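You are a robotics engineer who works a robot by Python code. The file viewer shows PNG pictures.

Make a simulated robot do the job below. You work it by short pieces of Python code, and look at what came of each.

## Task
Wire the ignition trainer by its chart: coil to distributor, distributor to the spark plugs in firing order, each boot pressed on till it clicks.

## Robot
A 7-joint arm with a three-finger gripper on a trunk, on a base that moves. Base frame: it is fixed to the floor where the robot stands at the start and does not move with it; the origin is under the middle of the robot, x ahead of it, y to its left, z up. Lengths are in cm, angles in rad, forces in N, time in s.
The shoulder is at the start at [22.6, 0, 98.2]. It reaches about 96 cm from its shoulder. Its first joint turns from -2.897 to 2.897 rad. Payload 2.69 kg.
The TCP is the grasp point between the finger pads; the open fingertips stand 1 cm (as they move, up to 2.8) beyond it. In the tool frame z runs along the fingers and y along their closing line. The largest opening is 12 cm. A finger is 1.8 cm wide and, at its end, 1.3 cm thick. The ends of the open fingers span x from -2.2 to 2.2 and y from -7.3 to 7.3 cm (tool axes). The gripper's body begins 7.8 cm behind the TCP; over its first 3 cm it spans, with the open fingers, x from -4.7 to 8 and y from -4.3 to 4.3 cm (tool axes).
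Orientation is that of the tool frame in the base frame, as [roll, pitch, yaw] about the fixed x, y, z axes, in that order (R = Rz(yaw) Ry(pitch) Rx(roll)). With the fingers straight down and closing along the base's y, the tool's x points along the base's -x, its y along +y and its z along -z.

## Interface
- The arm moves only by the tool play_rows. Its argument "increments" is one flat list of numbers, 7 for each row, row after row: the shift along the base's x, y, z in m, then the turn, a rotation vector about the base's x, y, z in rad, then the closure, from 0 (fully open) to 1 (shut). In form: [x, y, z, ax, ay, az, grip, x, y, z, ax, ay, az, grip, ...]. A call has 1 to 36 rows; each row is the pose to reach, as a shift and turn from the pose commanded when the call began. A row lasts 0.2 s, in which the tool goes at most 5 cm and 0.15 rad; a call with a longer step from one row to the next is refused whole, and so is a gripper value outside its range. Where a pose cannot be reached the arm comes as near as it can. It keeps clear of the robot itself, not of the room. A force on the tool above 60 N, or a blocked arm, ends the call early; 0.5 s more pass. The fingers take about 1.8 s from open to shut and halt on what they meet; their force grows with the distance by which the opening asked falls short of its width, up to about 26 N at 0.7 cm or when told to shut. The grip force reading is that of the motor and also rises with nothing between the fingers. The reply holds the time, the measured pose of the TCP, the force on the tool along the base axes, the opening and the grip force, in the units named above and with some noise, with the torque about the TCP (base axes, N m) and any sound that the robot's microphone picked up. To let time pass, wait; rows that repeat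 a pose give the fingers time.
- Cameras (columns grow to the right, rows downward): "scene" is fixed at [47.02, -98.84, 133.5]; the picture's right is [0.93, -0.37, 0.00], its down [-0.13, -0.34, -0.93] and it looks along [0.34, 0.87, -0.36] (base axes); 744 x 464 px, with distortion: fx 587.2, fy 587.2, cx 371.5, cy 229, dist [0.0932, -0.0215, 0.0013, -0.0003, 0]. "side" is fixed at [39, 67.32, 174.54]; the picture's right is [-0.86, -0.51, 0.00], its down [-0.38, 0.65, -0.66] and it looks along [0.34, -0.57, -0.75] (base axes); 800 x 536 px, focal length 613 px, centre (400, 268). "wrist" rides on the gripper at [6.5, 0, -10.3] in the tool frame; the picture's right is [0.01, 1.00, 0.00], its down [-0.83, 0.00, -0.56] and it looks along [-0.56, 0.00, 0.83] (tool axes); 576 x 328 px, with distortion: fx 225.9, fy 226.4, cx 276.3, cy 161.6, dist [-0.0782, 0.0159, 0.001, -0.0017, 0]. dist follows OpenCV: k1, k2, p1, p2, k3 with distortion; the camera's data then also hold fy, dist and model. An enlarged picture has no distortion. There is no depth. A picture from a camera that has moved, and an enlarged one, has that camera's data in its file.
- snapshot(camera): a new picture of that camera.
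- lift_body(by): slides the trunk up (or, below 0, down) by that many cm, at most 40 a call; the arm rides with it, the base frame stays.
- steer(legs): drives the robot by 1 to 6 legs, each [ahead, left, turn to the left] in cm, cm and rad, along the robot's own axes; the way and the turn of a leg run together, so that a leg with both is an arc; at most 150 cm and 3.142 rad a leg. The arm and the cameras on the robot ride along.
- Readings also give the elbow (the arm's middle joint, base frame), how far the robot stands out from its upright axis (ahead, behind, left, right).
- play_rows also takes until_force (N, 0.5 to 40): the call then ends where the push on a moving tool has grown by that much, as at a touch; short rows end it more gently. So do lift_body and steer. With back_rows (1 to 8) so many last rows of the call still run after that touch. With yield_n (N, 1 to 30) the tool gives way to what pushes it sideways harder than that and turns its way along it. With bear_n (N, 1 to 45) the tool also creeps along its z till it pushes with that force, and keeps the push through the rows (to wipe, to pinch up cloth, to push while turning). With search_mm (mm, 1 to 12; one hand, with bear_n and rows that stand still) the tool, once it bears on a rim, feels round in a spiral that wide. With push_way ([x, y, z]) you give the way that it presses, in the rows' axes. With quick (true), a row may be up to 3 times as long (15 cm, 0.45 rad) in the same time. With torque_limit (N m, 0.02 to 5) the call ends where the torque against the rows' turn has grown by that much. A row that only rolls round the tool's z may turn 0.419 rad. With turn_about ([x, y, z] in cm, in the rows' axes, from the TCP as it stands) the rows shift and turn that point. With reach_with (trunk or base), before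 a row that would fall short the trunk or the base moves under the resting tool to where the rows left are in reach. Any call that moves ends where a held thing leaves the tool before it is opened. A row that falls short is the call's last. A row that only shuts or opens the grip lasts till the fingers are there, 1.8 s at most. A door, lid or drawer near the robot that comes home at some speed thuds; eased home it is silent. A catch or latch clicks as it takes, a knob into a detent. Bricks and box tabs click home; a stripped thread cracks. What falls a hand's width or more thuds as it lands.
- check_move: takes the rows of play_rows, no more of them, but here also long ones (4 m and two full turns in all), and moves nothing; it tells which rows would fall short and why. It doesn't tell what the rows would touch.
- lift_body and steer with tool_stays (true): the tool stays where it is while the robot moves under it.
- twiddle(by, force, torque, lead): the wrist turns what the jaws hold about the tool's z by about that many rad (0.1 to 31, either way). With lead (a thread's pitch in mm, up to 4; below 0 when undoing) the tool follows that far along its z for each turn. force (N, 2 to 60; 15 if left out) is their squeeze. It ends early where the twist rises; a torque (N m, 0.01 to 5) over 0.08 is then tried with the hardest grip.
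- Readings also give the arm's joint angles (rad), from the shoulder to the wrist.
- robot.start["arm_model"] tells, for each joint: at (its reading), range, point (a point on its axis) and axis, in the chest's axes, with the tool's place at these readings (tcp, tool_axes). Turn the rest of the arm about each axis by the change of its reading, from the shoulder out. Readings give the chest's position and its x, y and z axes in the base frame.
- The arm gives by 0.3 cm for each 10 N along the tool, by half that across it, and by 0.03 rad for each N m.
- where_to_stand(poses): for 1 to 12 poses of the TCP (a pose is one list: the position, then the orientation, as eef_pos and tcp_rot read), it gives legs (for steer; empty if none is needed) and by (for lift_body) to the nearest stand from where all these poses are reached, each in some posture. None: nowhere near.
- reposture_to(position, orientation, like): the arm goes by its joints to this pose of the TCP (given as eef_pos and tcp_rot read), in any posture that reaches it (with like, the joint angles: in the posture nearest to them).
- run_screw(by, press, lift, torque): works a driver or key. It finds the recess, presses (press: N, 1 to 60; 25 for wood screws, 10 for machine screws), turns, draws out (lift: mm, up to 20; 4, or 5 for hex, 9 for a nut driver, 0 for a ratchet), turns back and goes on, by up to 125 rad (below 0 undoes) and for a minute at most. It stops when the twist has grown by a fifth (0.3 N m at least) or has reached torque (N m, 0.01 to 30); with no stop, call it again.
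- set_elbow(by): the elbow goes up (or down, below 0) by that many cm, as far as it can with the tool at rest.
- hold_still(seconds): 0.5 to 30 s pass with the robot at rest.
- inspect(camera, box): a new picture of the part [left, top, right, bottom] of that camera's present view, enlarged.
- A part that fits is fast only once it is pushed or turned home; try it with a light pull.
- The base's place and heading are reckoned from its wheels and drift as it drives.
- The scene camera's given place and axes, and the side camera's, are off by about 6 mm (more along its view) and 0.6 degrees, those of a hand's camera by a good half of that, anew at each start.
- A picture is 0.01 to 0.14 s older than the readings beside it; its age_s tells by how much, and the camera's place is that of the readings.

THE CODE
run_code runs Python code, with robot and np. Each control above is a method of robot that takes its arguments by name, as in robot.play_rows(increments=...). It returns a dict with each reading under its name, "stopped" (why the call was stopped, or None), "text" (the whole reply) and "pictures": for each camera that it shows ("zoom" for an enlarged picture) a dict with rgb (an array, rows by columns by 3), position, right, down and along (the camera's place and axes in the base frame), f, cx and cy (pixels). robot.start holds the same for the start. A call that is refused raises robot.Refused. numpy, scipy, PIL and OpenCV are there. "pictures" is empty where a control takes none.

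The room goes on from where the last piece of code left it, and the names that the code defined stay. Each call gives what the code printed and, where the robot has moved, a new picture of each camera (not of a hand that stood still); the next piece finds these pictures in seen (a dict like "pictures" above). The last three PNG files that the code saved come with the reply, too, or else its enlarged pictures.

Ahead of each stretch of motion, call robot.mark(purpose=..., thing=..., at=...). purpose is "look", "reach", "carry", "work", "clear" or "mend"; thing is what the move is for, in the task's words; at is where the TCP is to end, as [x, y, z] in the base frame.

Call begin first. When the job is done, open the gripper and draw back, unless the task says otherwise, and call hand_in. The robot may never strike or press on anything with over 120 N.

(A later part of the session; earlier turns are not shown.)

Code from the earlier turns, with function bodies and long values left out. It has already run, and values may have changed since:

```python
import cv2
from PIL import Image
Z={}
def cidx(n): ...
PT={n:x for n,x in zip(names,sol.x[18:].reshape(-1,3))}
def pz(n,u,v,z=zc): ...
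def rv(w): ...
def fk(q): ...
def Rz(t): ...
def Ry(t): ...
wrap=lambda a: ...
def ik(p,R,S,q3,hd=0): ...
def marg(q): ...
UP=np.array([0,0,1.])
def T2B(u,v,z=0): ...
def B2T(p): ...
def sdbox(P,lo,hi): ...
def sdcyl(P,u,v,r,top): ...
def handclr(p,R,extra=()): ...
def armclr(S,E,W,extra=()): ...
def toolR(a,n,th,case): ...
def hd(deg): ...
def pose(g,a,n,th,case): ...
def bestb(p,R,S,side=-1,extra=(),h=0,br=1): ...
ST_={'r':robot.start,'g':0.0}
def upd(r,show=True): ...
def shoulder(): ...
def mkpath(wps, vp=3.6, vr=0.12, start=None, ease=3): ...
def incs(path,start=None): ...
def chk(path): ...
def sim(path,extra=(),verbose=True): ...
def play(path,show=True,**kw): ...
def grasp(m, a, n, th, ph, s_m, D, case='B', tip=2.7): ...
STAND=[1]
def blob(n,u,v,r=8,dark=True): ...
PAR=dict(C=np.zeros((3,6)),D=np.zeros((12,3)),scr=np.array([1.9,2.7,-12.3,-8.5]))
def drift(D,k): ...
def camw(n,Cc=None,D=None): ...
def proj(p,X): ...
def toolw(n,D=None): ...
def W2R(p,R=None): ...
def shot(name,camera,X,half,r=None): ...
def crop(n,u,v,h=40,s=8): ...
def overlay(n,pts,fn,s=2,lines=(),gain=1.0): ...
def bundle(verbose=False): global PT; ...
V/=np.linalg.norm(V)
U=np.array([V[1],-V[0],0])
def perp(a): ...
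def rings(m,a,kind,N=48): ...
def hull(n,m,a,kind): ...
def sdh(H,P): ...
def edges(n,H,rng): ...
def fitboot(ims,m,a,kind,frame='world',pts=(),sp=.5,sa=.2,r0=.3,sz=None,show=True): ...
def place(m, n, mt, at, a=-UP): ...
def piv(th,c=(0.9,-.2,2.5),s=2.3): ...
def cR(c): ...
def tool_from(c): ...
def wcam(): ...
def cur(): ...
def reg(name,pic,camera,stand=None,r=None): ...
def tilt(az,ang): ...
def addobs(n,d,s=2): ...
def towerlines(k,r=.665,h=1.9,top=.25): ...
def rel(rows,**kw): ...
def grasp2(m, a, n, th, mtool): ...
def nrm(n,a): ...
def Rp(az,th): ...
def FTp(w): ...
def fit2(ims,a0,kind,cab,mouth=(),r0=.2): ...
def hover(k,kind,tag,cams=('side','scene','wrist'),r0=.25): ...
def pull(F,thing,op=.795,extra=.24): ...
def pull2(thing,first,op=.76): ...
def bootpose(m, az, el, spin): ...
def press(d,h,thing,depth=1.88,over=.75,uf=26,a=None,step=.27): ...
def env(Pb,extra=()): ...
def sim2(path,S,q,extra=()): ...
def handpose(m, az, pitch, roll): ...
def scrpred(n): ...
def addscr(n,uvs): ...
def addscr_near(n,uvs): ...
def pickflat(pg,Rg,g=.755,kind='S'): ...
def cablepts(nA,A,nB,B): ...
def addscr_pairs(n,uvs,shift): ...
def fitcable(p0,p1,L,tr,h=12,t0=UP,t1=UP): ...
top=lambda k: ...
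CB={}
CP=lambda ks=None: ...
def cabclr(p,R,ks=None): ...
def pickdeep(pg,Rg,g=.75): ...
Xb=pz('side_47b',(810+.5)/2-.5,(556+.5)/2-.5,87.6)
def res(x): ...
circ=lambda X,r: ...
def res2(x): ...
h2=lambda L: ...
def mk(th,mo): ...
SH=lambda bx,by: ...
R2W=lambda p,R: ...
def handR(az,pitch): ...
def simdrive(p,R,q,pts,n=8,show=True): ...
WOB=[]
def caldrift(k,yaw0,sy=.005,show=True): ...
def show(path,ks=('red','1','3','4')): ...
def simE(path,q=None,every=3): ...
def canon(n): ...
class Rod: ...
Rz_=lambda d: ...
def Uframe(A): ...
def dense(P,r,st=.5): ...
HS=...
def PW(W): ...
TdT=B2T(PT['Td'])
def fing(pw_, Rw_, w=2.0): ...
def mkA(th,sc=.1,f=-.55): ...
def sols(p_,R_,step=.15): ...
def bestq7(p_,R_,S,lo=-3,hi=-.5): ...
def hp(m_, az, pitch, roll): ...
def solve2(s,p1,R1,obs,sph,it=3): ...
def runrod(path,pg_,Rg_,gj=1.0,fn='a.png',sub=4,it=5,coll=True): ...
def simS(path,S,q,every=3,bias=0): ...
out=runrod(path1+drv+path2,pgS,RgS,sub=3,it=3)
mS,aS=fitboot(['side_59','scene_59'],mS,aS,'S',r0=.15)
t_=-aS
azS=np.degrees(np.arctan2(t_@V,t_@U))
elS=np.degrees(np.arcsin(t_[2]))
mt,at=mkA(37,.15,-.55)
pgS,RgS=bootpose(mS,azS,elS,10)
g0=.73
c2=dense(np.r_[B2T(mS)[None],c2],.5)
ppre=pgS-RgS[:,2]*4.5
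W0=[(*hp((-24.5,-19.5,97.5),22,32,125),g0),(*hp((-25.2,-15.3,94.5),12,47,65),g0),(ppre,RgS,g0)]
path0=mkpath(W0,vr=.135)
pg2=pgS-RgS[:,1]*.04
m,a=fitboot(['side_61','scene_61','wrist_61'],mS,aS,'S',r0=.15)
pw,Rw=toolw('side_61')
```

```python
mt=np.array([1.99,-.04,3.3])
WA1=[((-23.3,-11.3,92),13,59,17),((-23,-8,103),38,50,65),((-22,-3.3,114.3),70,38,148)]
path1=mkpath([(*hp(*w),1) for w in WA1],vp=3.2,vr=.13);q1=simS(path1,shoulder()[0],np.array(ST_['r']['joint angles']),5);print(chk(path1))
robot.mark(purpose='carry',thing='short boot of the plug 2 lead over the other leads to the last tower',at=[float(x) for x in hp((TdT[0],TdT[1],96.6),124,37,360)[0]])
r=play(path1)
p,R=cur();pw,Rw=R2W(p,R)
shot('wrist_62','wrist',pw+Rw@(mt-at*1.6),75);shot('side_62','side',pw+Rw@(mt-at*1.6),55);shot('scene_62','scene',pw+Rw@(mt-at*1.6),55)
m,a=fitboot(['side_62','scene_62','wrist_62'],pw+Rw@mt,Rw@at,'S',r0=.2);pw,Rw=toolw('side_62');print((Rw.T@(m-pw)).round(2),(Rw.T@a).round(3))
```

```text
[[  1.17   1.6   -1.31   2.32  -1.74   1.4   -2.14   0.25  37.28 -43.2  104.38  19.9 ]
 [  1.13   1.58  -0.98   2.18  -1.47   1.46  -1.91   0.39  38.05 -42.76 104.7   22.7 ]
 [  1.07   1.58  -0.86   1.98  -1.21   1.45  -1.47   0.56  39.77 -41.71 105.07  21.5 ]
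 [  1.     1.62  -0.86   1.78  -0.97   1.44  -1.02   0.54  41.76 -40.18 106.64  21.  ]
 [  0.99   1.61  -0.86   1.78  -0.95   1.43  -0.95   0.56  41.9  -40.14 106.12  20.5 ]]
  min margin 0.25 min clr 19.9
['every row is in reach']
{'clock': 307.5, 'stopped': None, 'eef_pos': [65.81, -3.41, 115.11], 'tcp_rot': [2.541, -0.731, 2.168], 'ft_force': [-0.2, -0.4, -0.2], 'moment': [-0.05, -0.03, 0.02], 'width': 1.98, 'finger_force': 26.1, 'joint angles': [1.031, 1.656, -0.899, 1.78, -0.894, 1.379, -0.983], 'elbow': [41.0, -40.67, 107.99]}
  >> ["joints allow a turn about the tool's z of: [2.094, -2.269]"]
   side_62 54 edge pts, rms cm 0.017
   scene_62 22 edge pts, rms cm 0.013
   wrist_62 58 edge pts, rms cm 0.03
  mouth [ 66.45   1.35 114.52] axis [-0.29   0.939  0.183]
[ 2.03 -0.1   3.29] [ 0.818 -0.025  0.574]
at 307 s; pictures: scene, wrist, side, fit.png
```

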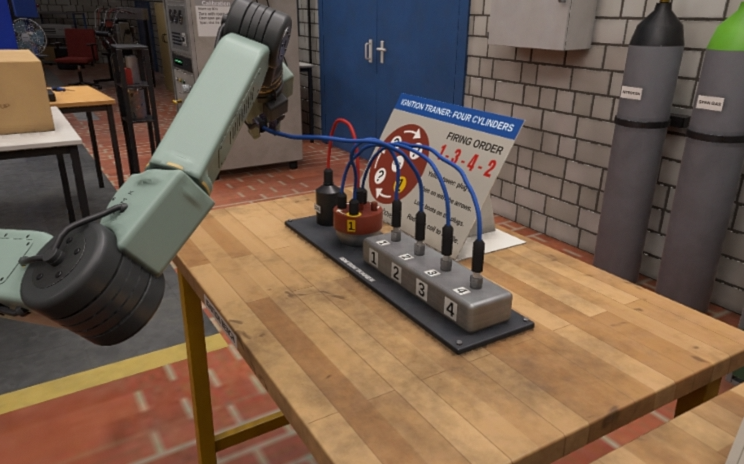

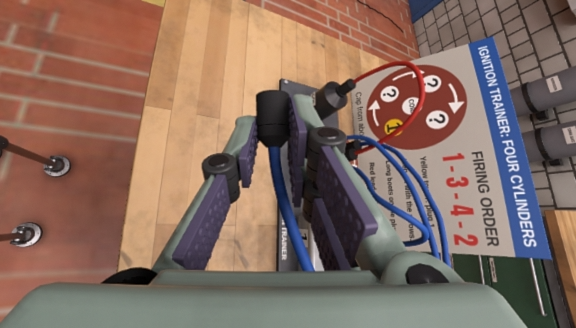

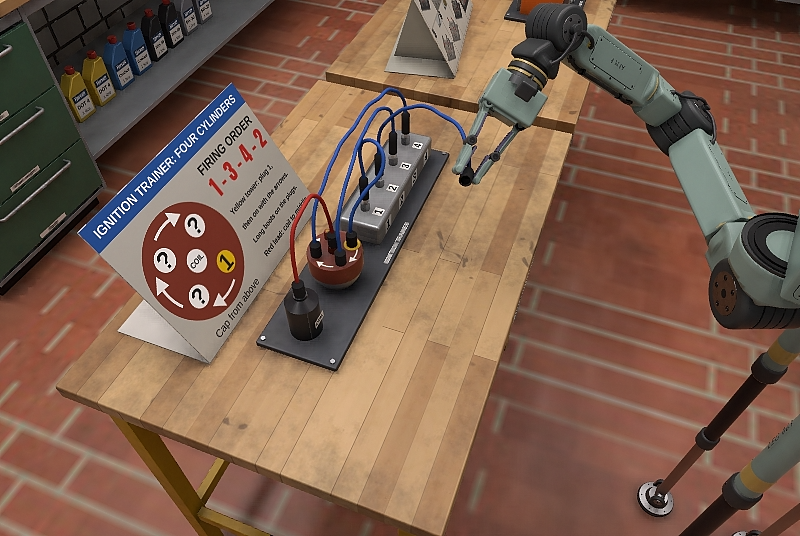

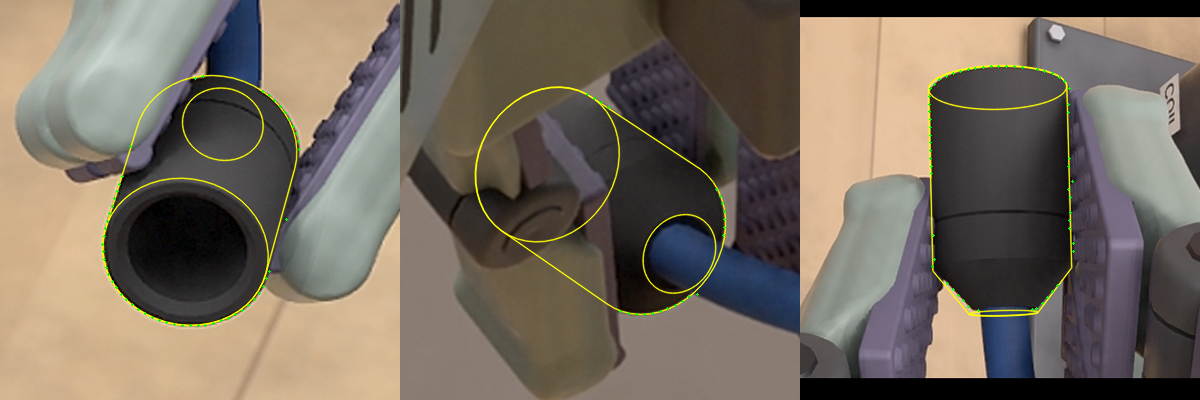

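```python
mt=np.array([2.02,-.08,3.29]);at=np.array([.812,-.015,.583]);at/=np.linalg.norm(at)
p,R=cur();show([(p+np.array([22.7,3.7,0])*f,R,1) for f in np.linspace(.5,1,8)])
r=upd(robot.steer(legs=[[22.5,3.9,0]]));print(r['robot x, y, heading'])
STAND[0]=9;PAR['D'][9]=PAR['D'][8]
p,R=cur();pw,Rw=R2W(p,R);print(B2T(pw+Rw@mt))
shot('side_63h','side',pw-Rw[:,2]*5,70);shot('scene_63h','scene',pw-Rw[:,2]*8,62)
overlay('side_63h',[x for s,x in scrpred('side_63h')],'a.png',lines=rings(pw+Rw@mt,Rw@at,'S'));overlay('scene_63h',[x for s,x in scrpred('scene_63h')],'b.png')
```

```text
[4.1, 3.7, 3.7, 4.1, 3.7, 3.8, 3.5, 3.6]
[(18.6, 'b1'), (18.1, 'b1'), (17.6, 'b1'), (17.3, 'b1'), (17.0, 'b1'), (16.4, 'b1'), (15.9, 'b1'), (15.6, 'b1')]
{'clock': 309.4, 'stopped': None, 'eef_pos': [88.29, -0.2, 115.05], 'tcp_rot': [2.544, -0.734, 2.161], 'ft_force': [0.5, 0.5, 0.2], 'moment': [-0.05, 0.02, 0.01], 'width': 1.98, 'finger_force': 26.4, 'joint angles': [1.033, 1.655, -0.899, 1.78, -0.894, 1.377, -0.979], 'elbow': [63.06, -37.47, 107.69]}
[20.34, -7.21, -0.018]
[  0.56874046  -3.27966336 114.2699808 ]
at 309 s; pictures: scene, wrist, side, a.png, b.png
```

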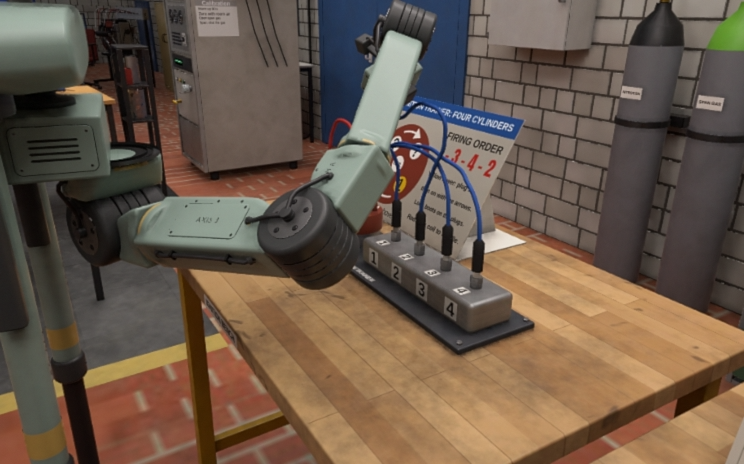

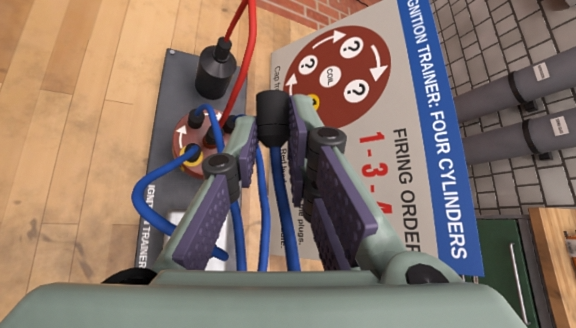

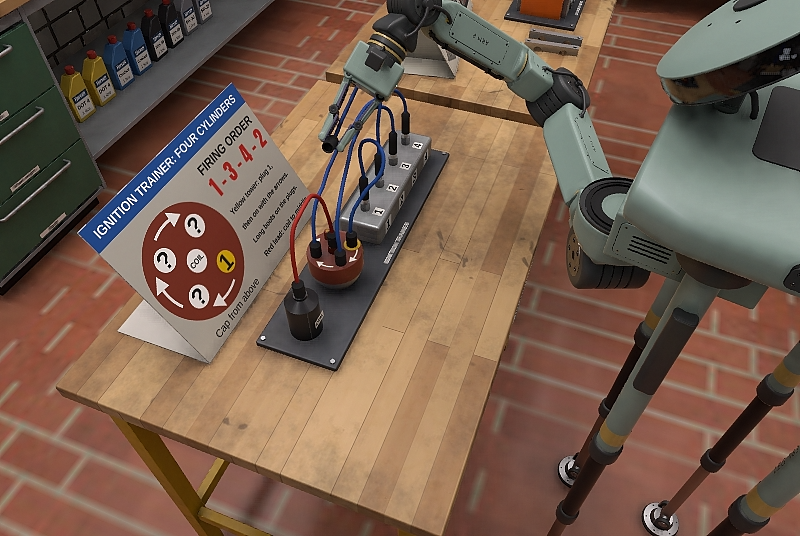

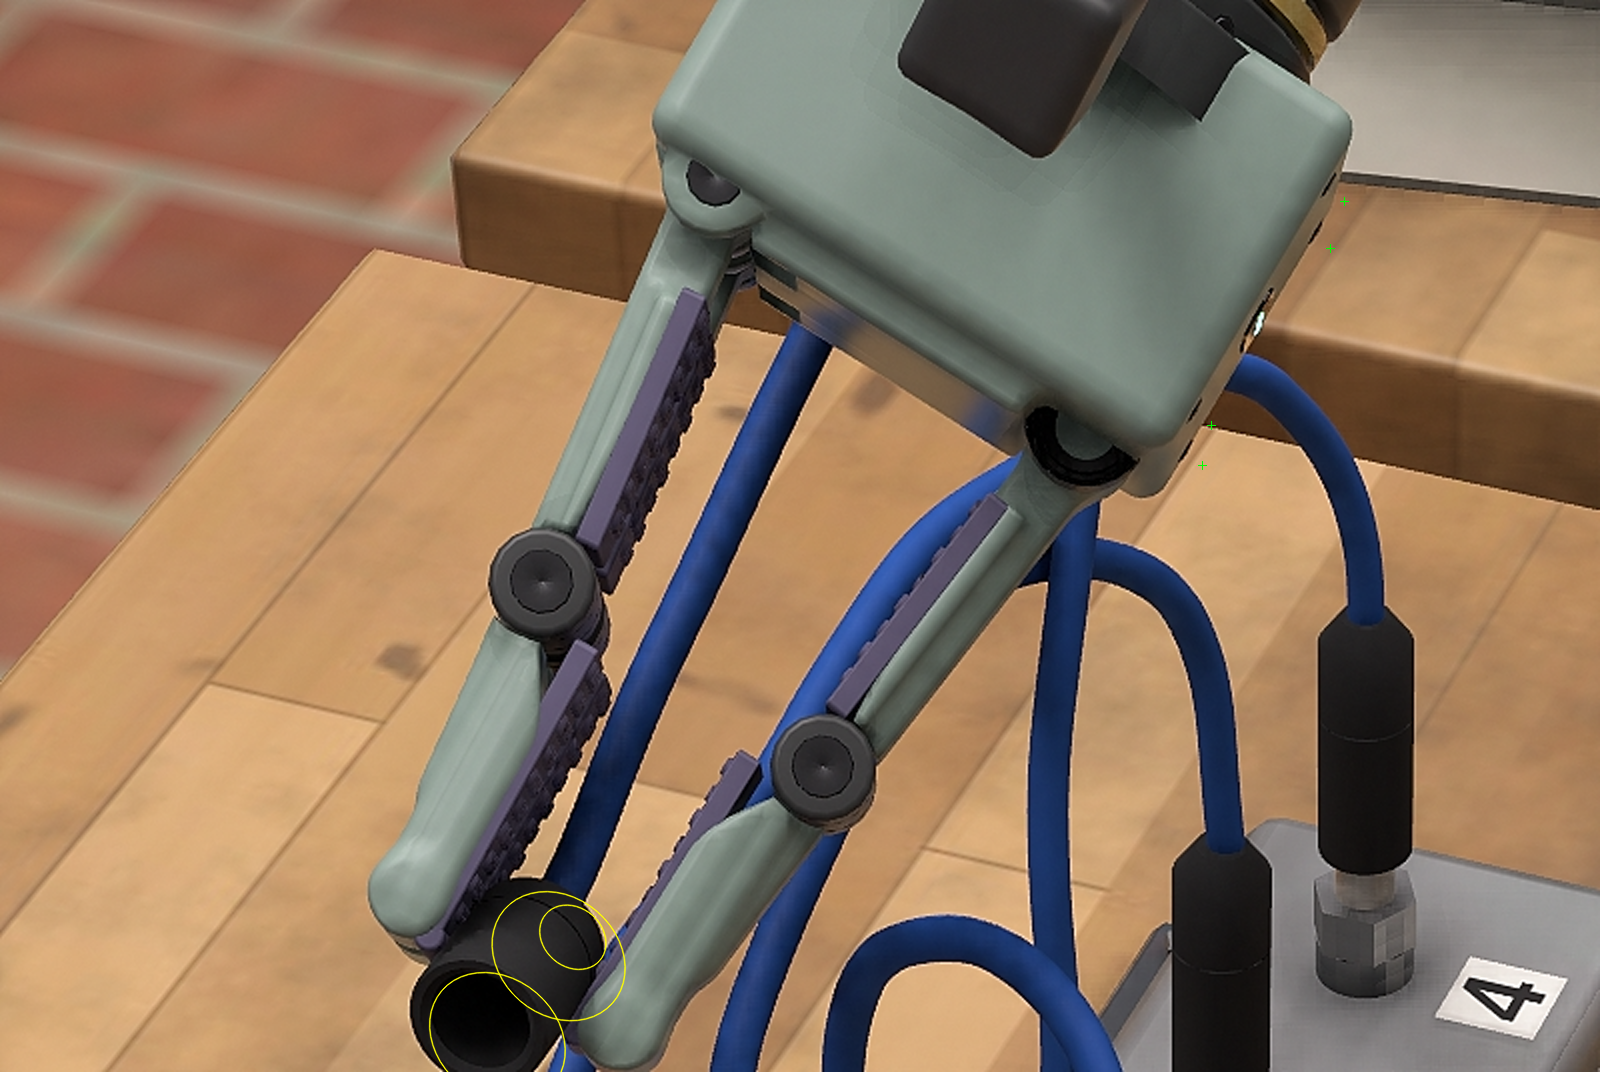

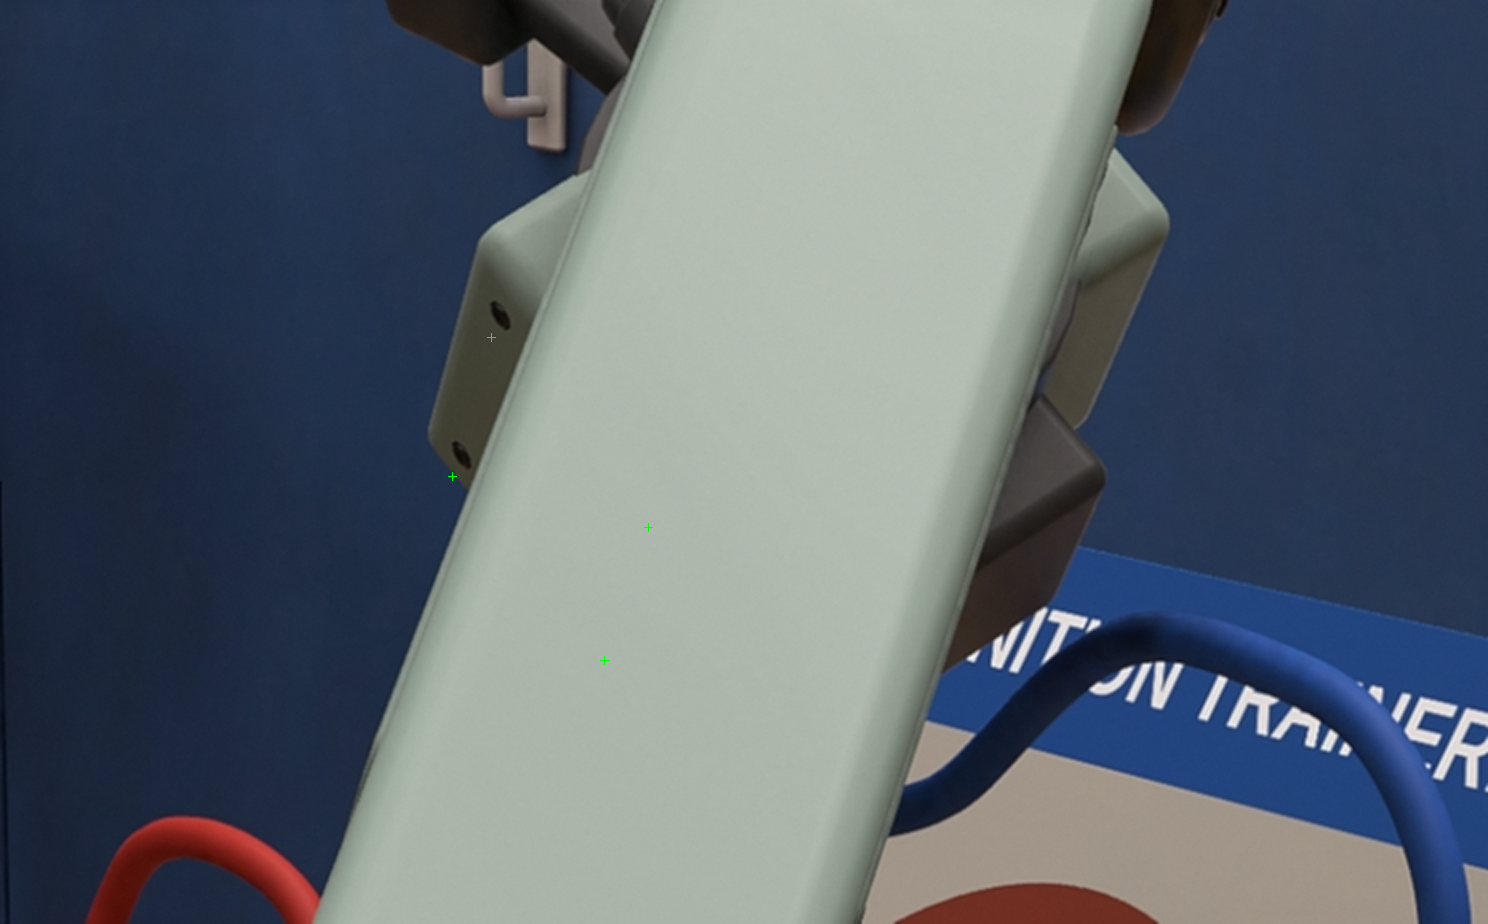

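```python
addscr_pairs('side_63h',h2([(1329,185),(1315,233),(1195,410),(1186,451)]),(-8,-7.5))
addscr_pairs('scene_63h',h2([(500,315),(461,455)]),(4.5,-11))
caldrift(9,.0155,.003)
shot('wrist_63','wrist',T2B(-3,6,94),110)
L=[]
for k in('T1','Tb','Tm','Tc'):L+=rings(PT[k]-UP*1.87,-UP,'S')
overlay('wrist_63',[Xb],'a.png',lines=L,gain=1.3)
shot('scene_63','scene',T2B(0,-22,108),100);overlay('scene_63',[],'b.png',lines=[CB['3'],CB['4']])
WA2=[((4.5,-4.3,114.2),88,32,205),((7.2,-5.3,112.5),101,30,260),((8,-6.3,108),111,31,312),((7,-6.5,102),119,33,346),((4.6,-5,98),124,35,358),((3.3,-3.7,96.9),125,35.7,360)]
path2=mkpath([(*hp(*w),1) for w in WA2],vp=3,vr=.125);q=simS(path2,shoulder()[0],np.array(ST_['r']['joint angles']));show(path2);print(chk(path2))
```

```text
[1.1956576  1.02423948 0.01557165] [0.1 1.1 0.2 1.1 0.3 1.  0.3 0.9 1.2 2.6 1.2 2.4 0. ]
[[  1.03   1.65  -0.9    1.78  -0.9    1.38  -0.96   0.52  63.29 -37.24 107.37  13.9 ]
 [  0.99   1.67  -0.95   1.67  -0.8    1.43  -0.78   0.5   64.43 -36.33 107.89  14.3 ]
 [  0.95   1.68  -1.02   1.55  -0.67   1.47  -0.55   0.48  65.53 -35.36 108.37  14.3 ]
 [  0.91   1.72  -1.1    1.43  -0.56   1.52  -0.29   0.45  66.7  -34.17 109.22  14.4 ]
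 [  0.85   1.76  -1.17   1.3   -0.47   1.61  -0.     0.4   68.07 -32.48 110.52  14.7 ]
 [  0.79   1.8   -1.25   1.18  -0.41   1.7    0.3    0.31  69.45 -30.54 111.72  14.2 ]
 [  0.72   1.82  -1.32   1.08  -0.38   1.78   0.61   0.23  70.78 -28.63 112.32  13.1 ]
 [  0.68   1.83  -1.4    1.02  -0.36   1.84   0.93   0.17  71.74 -27.27 112.36  11.9 ]
 [  0.65   1.84  -1.52   1.01  -0.32   1.86   1.21   0.14  72.37 -26.34 112.3   10.4 ]
 [  0.64   1.86  -1.65   1.15  -0.33   1.81   1.43   0.2   72.39 -26.3  112.3    7.2 ]
 [  0.66   1.86  -1.65   1.24  -0.34   1.76   1.46   0.25  72.01 -26.86 112.36   7.  ]]
  min margin 0.13 min clr 7.0
[3.2, 3.3, 3.3, 3.0, 2.8, 2.7, 2.5, 2.4, 2.3, 2.2, 2.1, 2.1, 2.0, 2.0, 2.0, 1.9, 1.9, 1.8, 1.7, 1.6, 1.4, 1.2, 1.1, 1.2, 1.7, 2.5, 2.8, 1.8, 1.2, 1.0]
[(15.3, 'b1'), (15.4, 'b1'), (15.5, 'b1'), (15.7, 'b1'), (15.3, 'b1'), (14.8, 'b1'), (14.4, 'b1'), (14.0, 'b1'), (13.6, 'b1'), (13.3, 'b1'), (13.1, 'b1'), (12.9, 'b1'), (12.7, 'b1'), (12.6, 'b1'), (12.4, 'ch'), (11.4, 'ch'), (10.4, 'ch'), (9.5, 'ch'), (8.7, 'ch'), (8.1, 'ch'), (7.5, 'ch'), (6.9, 'ch'), (6.4, 'ch'), (5.8, 'ch'), (5.2, 'ch'), (4.6, 'ch'), (4.4, 'ch'), (4.0, 'b1'), (3.6, 'b1'), (3.6, 'b1')]
['every row is in reach']
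at 309 s; pictures: scene, wrist, side, a.png, b.png
```

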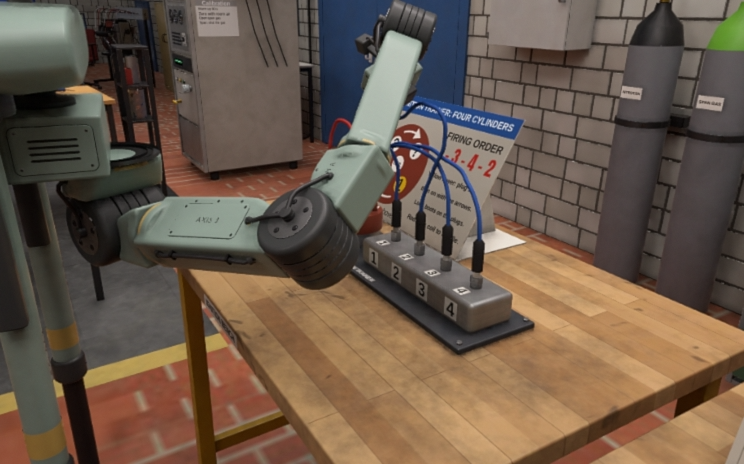

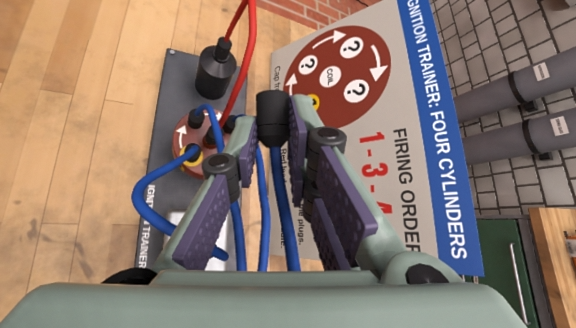

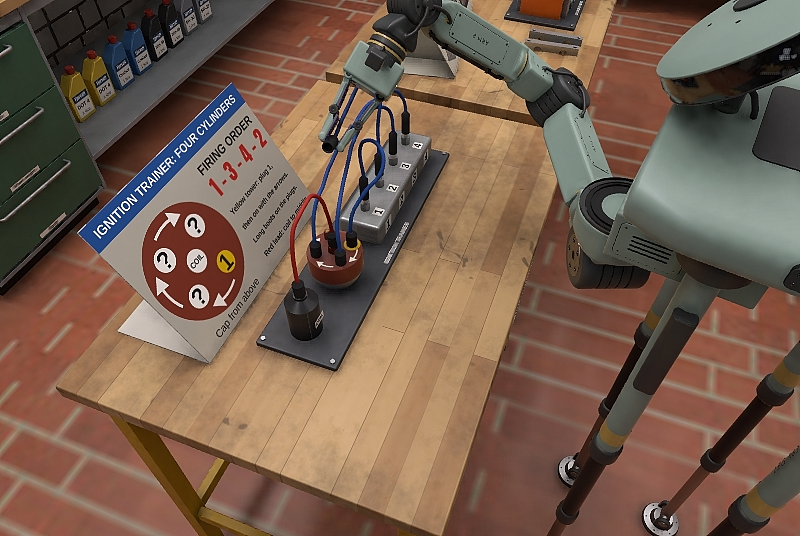

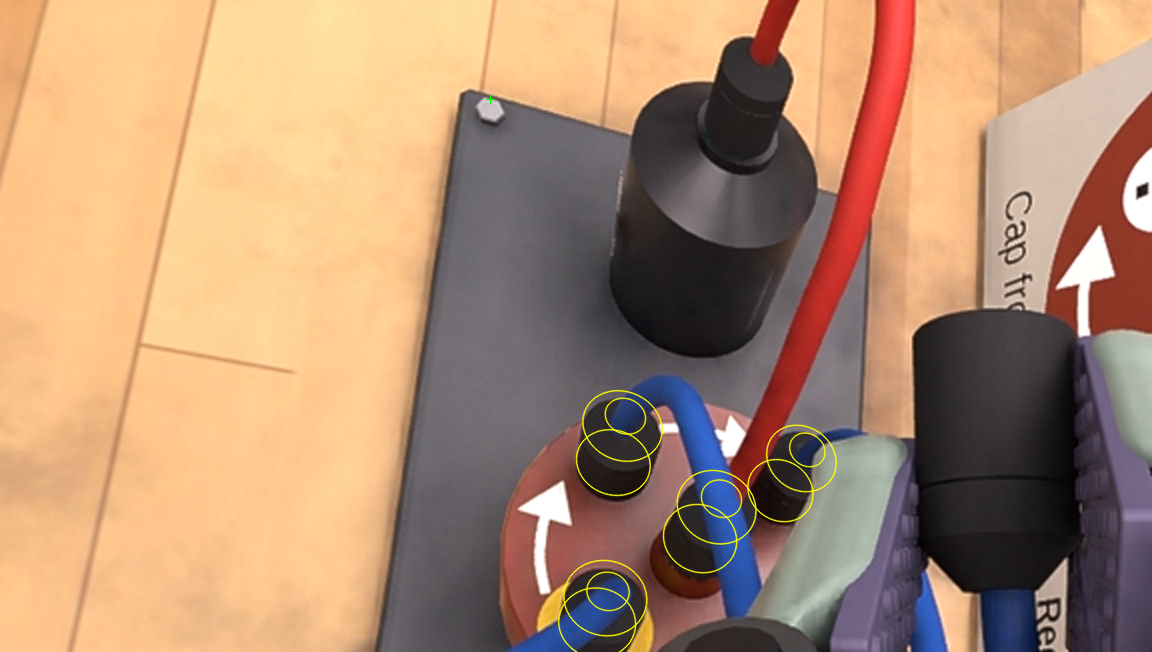

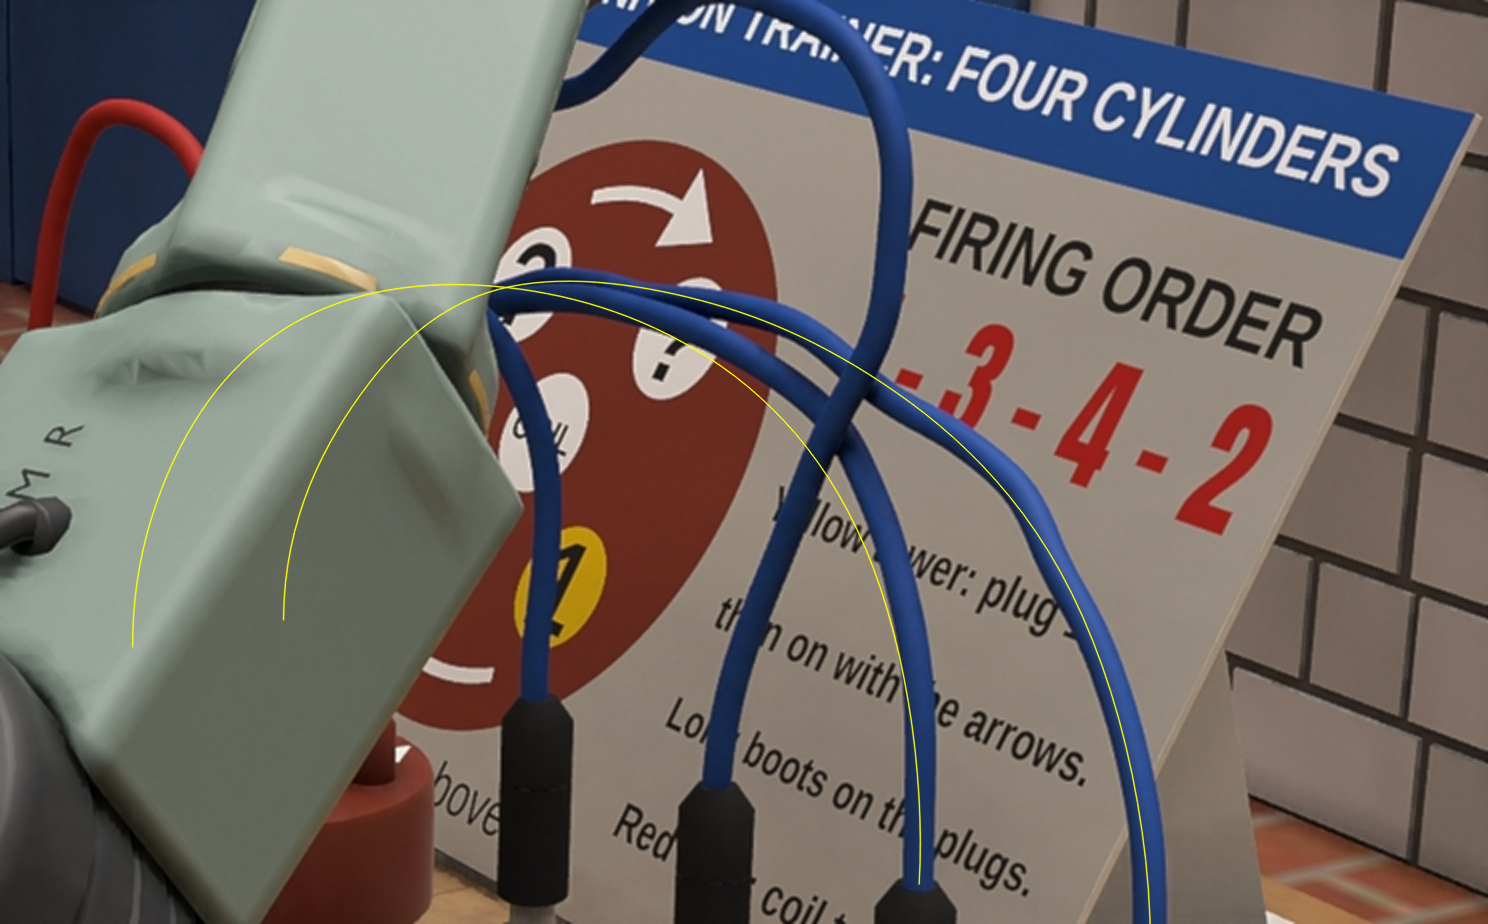

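```python
AR=np.r_[CB['3'],CB['4']];C2=np.array([T2B(*x) for x in dense(out[-1][0],.3)[:,:3]])
def fore(p_,R_,E):
    W=p_-23.5*R_[:,2];P=np.array([R2W(E+(W-E)*t,R_)[0] for t in np.linspace(0,1,30)])
    return [round(float(np.linalg.norm(P[:,None]-c[None],axis=2).min()),1) for c in(CB['3'],CB['4'],C2)]
S,h=shoulder()
for nm,w in(('mid',((7,-6.5,102),119,33,346)),('hover',((2.4,-2.4,96.7),125,35.7,360)),('seat',((2.4,-2.4,94.1),125,35.7,360)),('seat118',((2.4,-2.4,94.1),118,35.7,360))):
    p_,R_=hp(*w);print(nm)
    for q3 in(-1.5,-1.8,-2.0,-2.2,-2.4):
        for q,E in ik(p_,R_,S,q3,h):
            if q[5]>0:print('  ',q.round(2),round(marg(q),2),E.round(1),fore(p_,R_,E))
```

```text
mid
   [ 0.62  1.81 -1.5   1.   -0.39  1.89  1.34] 0.11 [ 73.1 -25.8 111.1] [6.9, 4.9, 10.2]
   [ 0.61  1.97 -1.8   1.   -0.14  1.85  1.18] 0.16 [ 72.1 -24.6 115.6] [8.6, 6.9, 10.9]
   [ 0.57  2.06 -2.    1.    0.02  1.85  1.07] 0.1 [ 71.7 -23.1 118.2] [9.4, 7.9, 11.2]
   [ 0.52  2.14 -2.2   1.    0.16  1.85  0.97] 0.02 [ 71.4 -21.3 120.2] [10.0, 8.6, 11.2]
   [ 0.45  2.21 -2.4   1.    0.3   1.87  0.88] -0.04 [ 71.2 -19.3 121.8] [10.5, 9.2, 11.0]
hover
   [ 0.68  1.75 -1.5   1.3  -0.46  1.75  1.58] 0.25 [ 72.3 -27.8 109.3] [3.0, 1.7, 6.2]
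   [ 0.66  1.97 -1.8   1.3  -0.19  1.68  1.37] 0.19 [ 71.1 -26.1 115.9] [5.3, 4.1, 6.9]
   [ 0.61  2.1  -2.    1.3  -0.03  1.67  1.24] 0.06 [ 70.5 -23.9 119.5] [6.4, 5.2, 7.1]
   [ 0.54  2.21 -2.2   1.3   0.12  1.67  1.11] -0.04 [ 70.1 -21.3 122.2] [7.1, 6.1, 7.2]
   [ 0.45  2.29 -2.4   1.3   0.25  1.69  1.01] -0.12 [ 69.8 -18.6 124.2] [7.6, 6.7, 7.1]
seat
   [ 0.68  1.7  -1.5   1.32 -0.51  1.74  1.58] 0.27 [ 72.4 -28.1 107.4] [1.1, 0.7, 5.3]
   [ 0.67  1.93 -1.8   1.32 -0.24  1.65  1.36] 0.24 [ 71.4 -26.6 114.3] [3.4, 1.9, 5.9]
   [ 0.62  2.06 -2.    1.32 -0.07  1.63  1.22] 0.1 [ 71.  -24.4 118.1] [4.4, 3.2, 6.0]
   [ 0.54  2.17 -2.2   1.32  0.09  1.63  1.1 ] -0.0 [ 70.6 -21.8 121. ] [5.2, 4.1, 6.0]
   [ 0.45  2.25 -2.4   1.32  0.22  1.65  0.99] -0.09 [ 70.4 -19.  123.1] [5.8, 4.7, 5.8]
seat118
   [ 0.76  1.71 -1.5   1.41 -0.5   1.62  1.65] 0.39 [ 70.8 -30.3 107.7] [1.7, 0.6, 6.0]
   [ 0.74  1.96 -1.8   1.41 -0.2   1.53  1.41] 0.21 [ 69.7 -28.4 115.3] [3.7, 2.1, 6.5]
   [ 0.69  2.1  -2.    1.41 -0.02  1.52  1.27] 0.07 [ 69.3 -25.9 119.3] [4.6, 3.2, 6.6]
   [ 0.61  2.21 -2.2   1.41  0.14  1.52  1.13] -0.05 [ 69.  -23.  122.4] [5.2, 3.9, 6.5]
   [ 0.51  2.3  -2.4   1.41  0.28  1.55  1.02] -0.14 [ 68.9 -20.  124.5] [5.7, 4.5, 6.3]
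at 309 s; pictures: none, as the robot has not moved
```

```python
WA2=[((4.5,-4.3,114.2),88,32,205),((7.2,-5.3,112.5),101,30,260),((8,-6.3,108),111,31,312),((6.6,-6.4,102),119,33.5,349)]
path2=mkpath([(*hp(*w),1) for w in WA2],vp=3,vr=.125);show(path2)
robot.mark(purpose='carry',thing='short boot of the plug 2 lead to the last tower',at=[float(x) for x in hp((TdT[0],TdT[1],96.6),124,36,360)[0]])
r=play(path2)
if not r['stopped']:
    r=upd(robot.set_elbow(by=float(np.clip(119-r['elbow'][2],0,9))))
p,R=cur();pw,Rw=R2W(p,R);print(B2T(pw+Rw@mt))
shot('wrist_64','wrist',PT['Td']+UP*2,95);shot('side_64','side',T2B(4,-10,104),130)
L=towerlines('Td',.69)+rings(pw+Rw@mt,Rw@at,'S')
for k in('T1','Tm','Tc'):L+=rings(PT[k]-UP*1.87,-UP,'S')
overlay('wrist_64',[PT['Td']],'a.png',lines=L,gain=1.3);overlay('side_64',[x for s,x in scrpred('side_64')],'b.png',lines=[CB['3'],CB['4']])
```

```text
[3.2, 3.3, 3.3, 3.0, 2.8, 2.7, 2.5, 2.4, 2.3, 2.2, 2.1, 2.1, 2.0, 2.0, 2.0, 1.9, 1.9, 1.8, 1.7, 1.6, 1.4, 1.3, 1.1, 1.1, 1.3, 1.8, 2.1, 2.2]
[(15.3, 'b1'), (15.4, 'b1'), (15.5, 'b1'), (15.7, 'b1'), (15.3, 'b1'), (14.8, 'b1'), (14.4, 'b1'), (14.0, 'b1'), (13.6, 'b1'), (13.3, 'b1'), (13.1, 'b1'), (12.9, 'b1'), (12.7, 'b1'), (12.6, 'b1'), (12.4, 'ch'), (11.4, 'ch'), (10.4, 'ch'), (9.5, 'ch'), (8.7, 'ch'), (8.0, 'ch'), (7.5, 'ch'), (6.9, 'ch'), (6.5, 'ch'), (6.1, 'ch'), (5.7, 'ch'), (5.4, 'ch'), (5.2, 'ch'), (5.2, 'ch')]
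{'clock': 315.3, 'stopped': None, 'eef_pos': [94.76, -0.25, 105.71], 'tcp_rot': [-2.864, 0.954, -0.576], 'ft_force': [-0.4, 0.6, -0.1], 'moment': [-0.01, -0.02, 0.02], 'width': 1.94, 'finger_force': 25.8, 'joint angles': [0.623, 1.943, -1.726, 1.021, -0.199, 1.854, 1.267], 'elbow': [72.26, -25.1, 114.93]}
  >> ["joints allow a turn about the tool's z of: [1.92, -4.538]"]
{'clock': 316.3, 'stopped': None, 'eef_pos': [94.77, -0.26, 105.72], 'tcp_rot': [-2.864, 0.961, -0.577], 'ft_force': [0.7, 0.3, -0.3], 'moment': [0.0, 0.02, 0.01], 'width': 1.94, 'finger_force': 26.1, 'joint angles': [0.565, 2.096, -2.047, 1.018, 0.052, 1.845, 1.1], 'elbow': [71.41, -22.91, 119.09]}
[  6.61807351  -6.44167178 102.27561911]
at 316 s; pictures: scene, wrist, side, a.png, b.png
```

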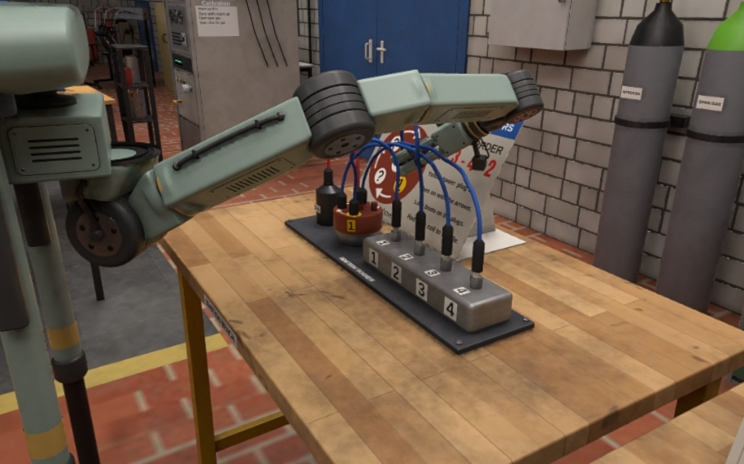

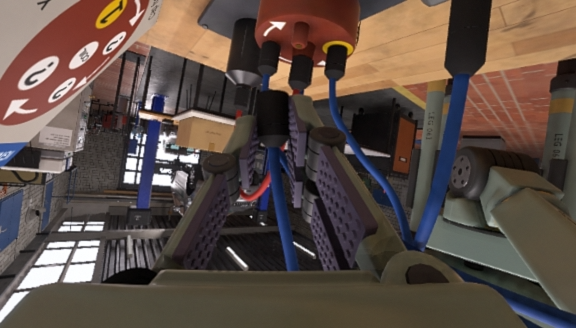

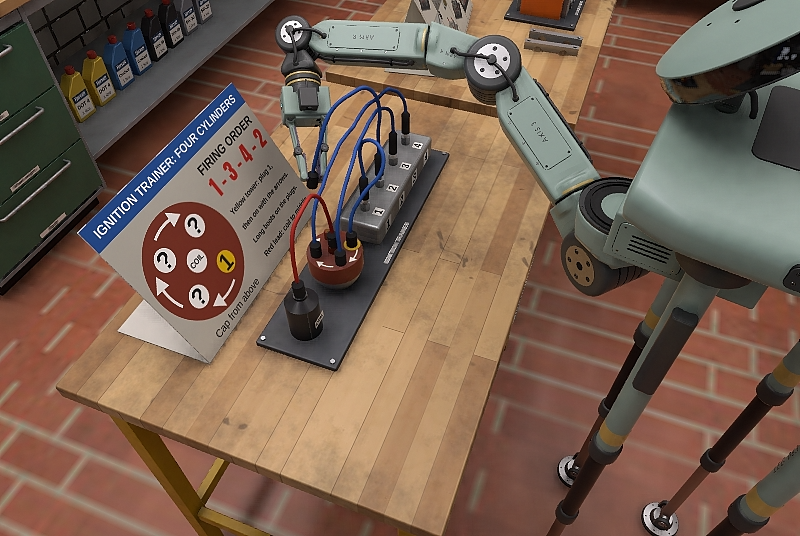

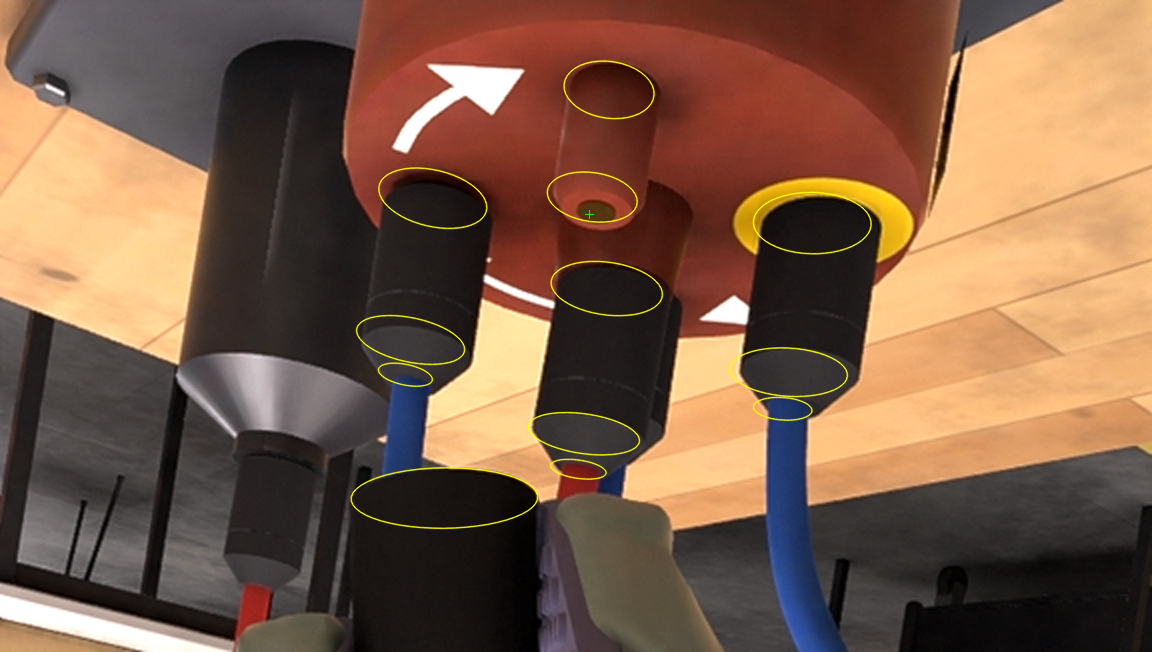

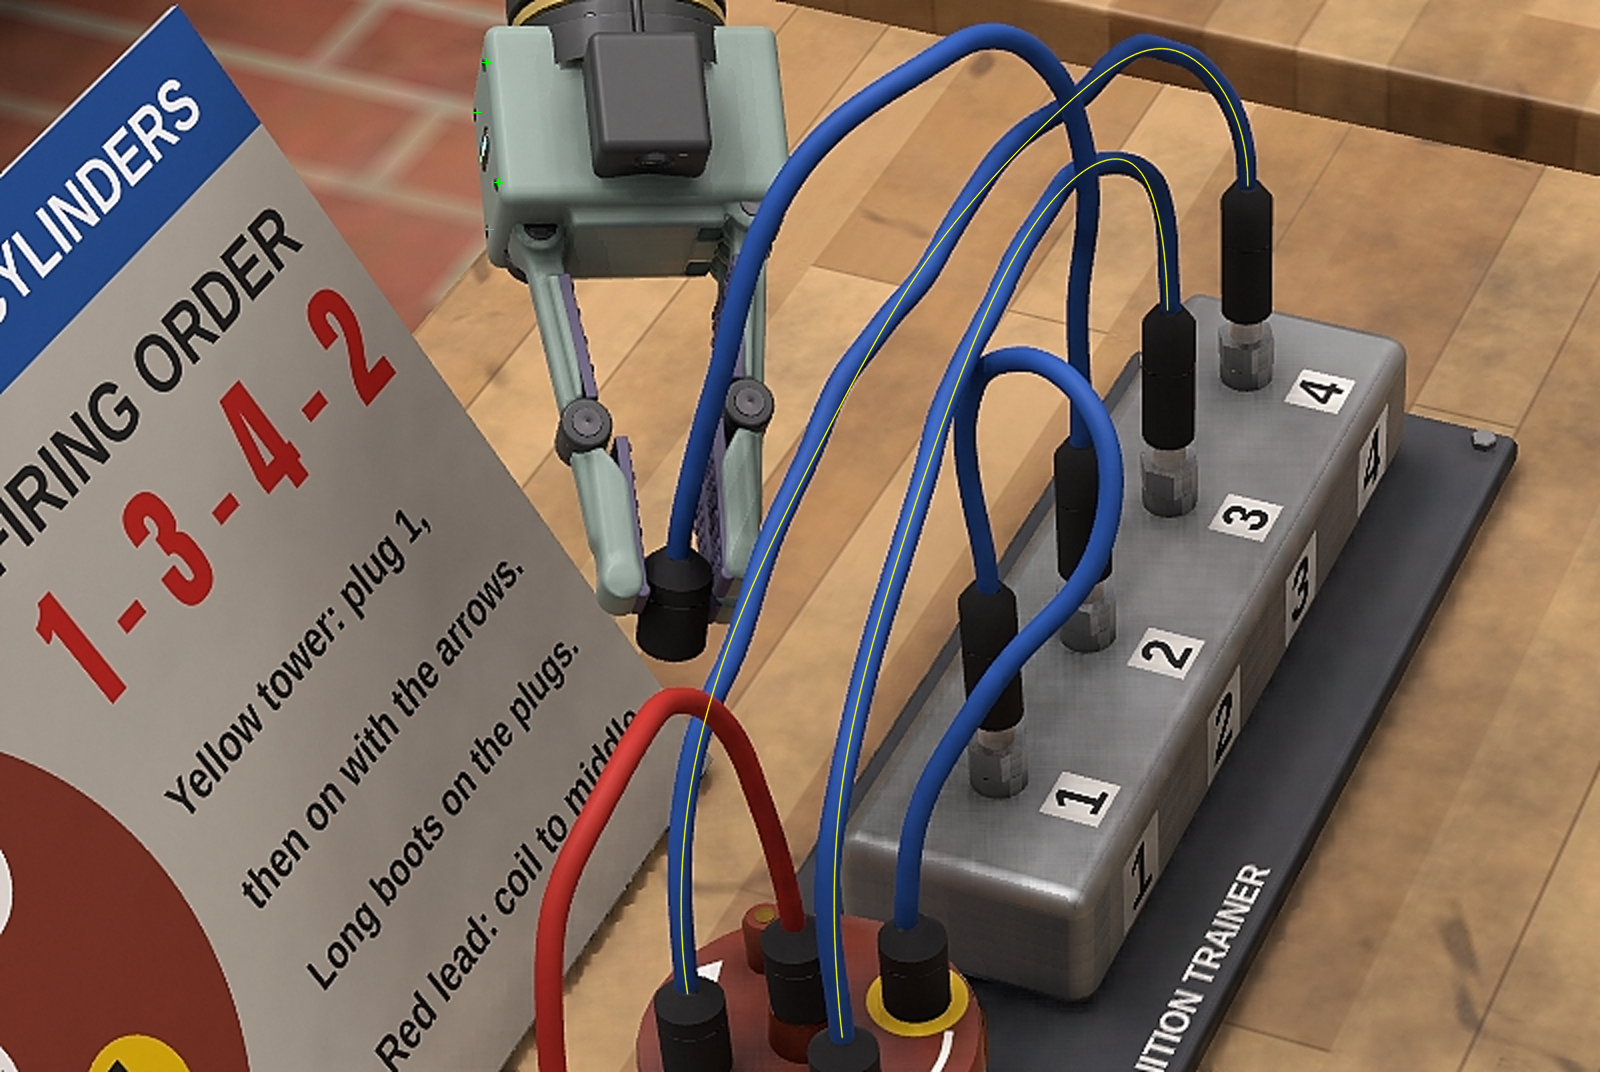

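```python
shot('side_64b','side',pw+Rw@(mt-at*1.6),55);shot('wrist_64b','wrist',pw+Rw@(mt-at*1.6),70);shot('scene_64b','scene',pw+Rw@(mt-at*1.6),55)
m,a=fitboot(['side_64b','scene_64b','wrist_64b'],pw+Rw@mt,Rw@at,'S',r0=.2);pw,Rw=toolw('side_64b');print((Rw.T@(m-pw)).round(2),(Rw.T@a).round(3))
c=camw('wrist_64')
for k,sh in(('Td',(7,-2)),('T1',(9,2)),('Tm',(5,2))):WOB.append(('wrist_64',PT[k],proj(c,PT[k])+np.array(sh)/2))
caldrift(9,.0155,.003)
print(B2T(PT['Td']))
```

```text
side_64b 45 edge pts, rms cm 0.019
   scene_64b 2 edge pts, rms cm 0.038
   wrist_64b 34 edge pts, rms cm 0.031
  mouth [ 95.24   3.01 102.25] axis [ 0.149  0.177 -0.973]
[ 1.99 -0.19  3.42] [ 0.815 -0.076  0.575]
[1.23504616 1.11401772 0.0142686 ] [-0.2  0.6 -1.  -0.6  0.2 -0.6 -0.5  1.4 -0.4  1.4 -0.3  1.3 -0.3  1.2  1.1  2.5  1.1  2.3 -0.4]
[ 2.38320402 -2.41799137 95.98359098]
at 316 s; pictures: fit.png
```

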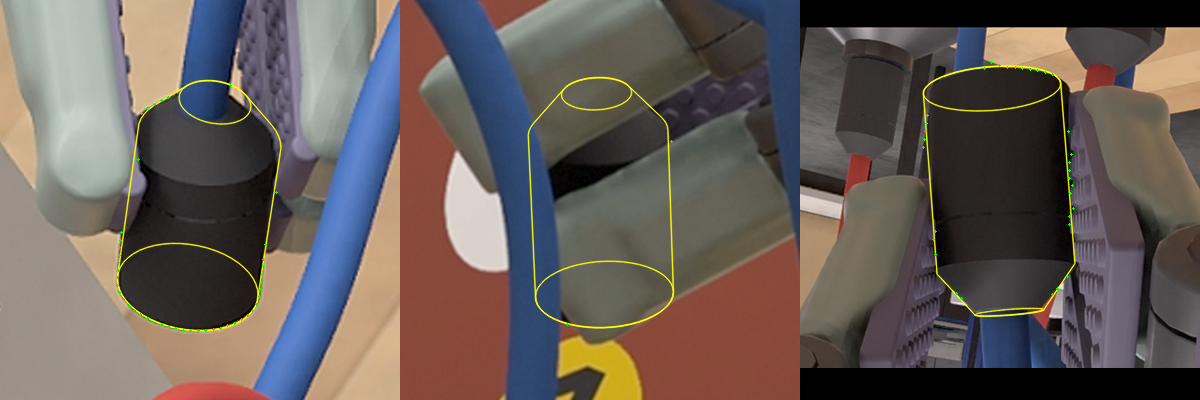

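```python
def canon2(n,g=.5):
    pw,Rw=toolw(n);c=camw(n);ys,xs=np.mgrid[0:560,0:440]
    fw=np.array([-.38,0,.925]);rt=np.array([0,1.,0]);dn=np.array([-.925,0,-.38])
    D_=fw+((xs-220)/1700)[...,None]*rt+((ys-230)/1700)[...,None]*dn
    uv=proj(c,c['position']+(D_.reshape(-1,3)@Rw.T)*14).reshape(560,440,2).astype(np.float32)
    im=cv2.remap((255*(Z[n]['rgb']/255.)**g).astype(np.uint8),uv[...,0],uv[...,1],cv2.INTER_CUBIC)
    for rg in rings(pw+Rw@mt,Rw@at,'S'):
        d=(rg-c['position'])@Rw;q_=np.c_[220+1700*(d@rt)/(d@fw),230+1700*(d@dn)/(d@fw)];cv2.polylines(im,[(q_*16).astype(np.int32)],True,(255,255,0),1,cv2.LINE_AA,4)
    return im
Image.fromarray(np.concatenate([canon2(n) for n in('wrist_61','wrist_62','wrist_64b')],1)).save('a.png')
```

```text
at 316 s; pictures: a.png
```

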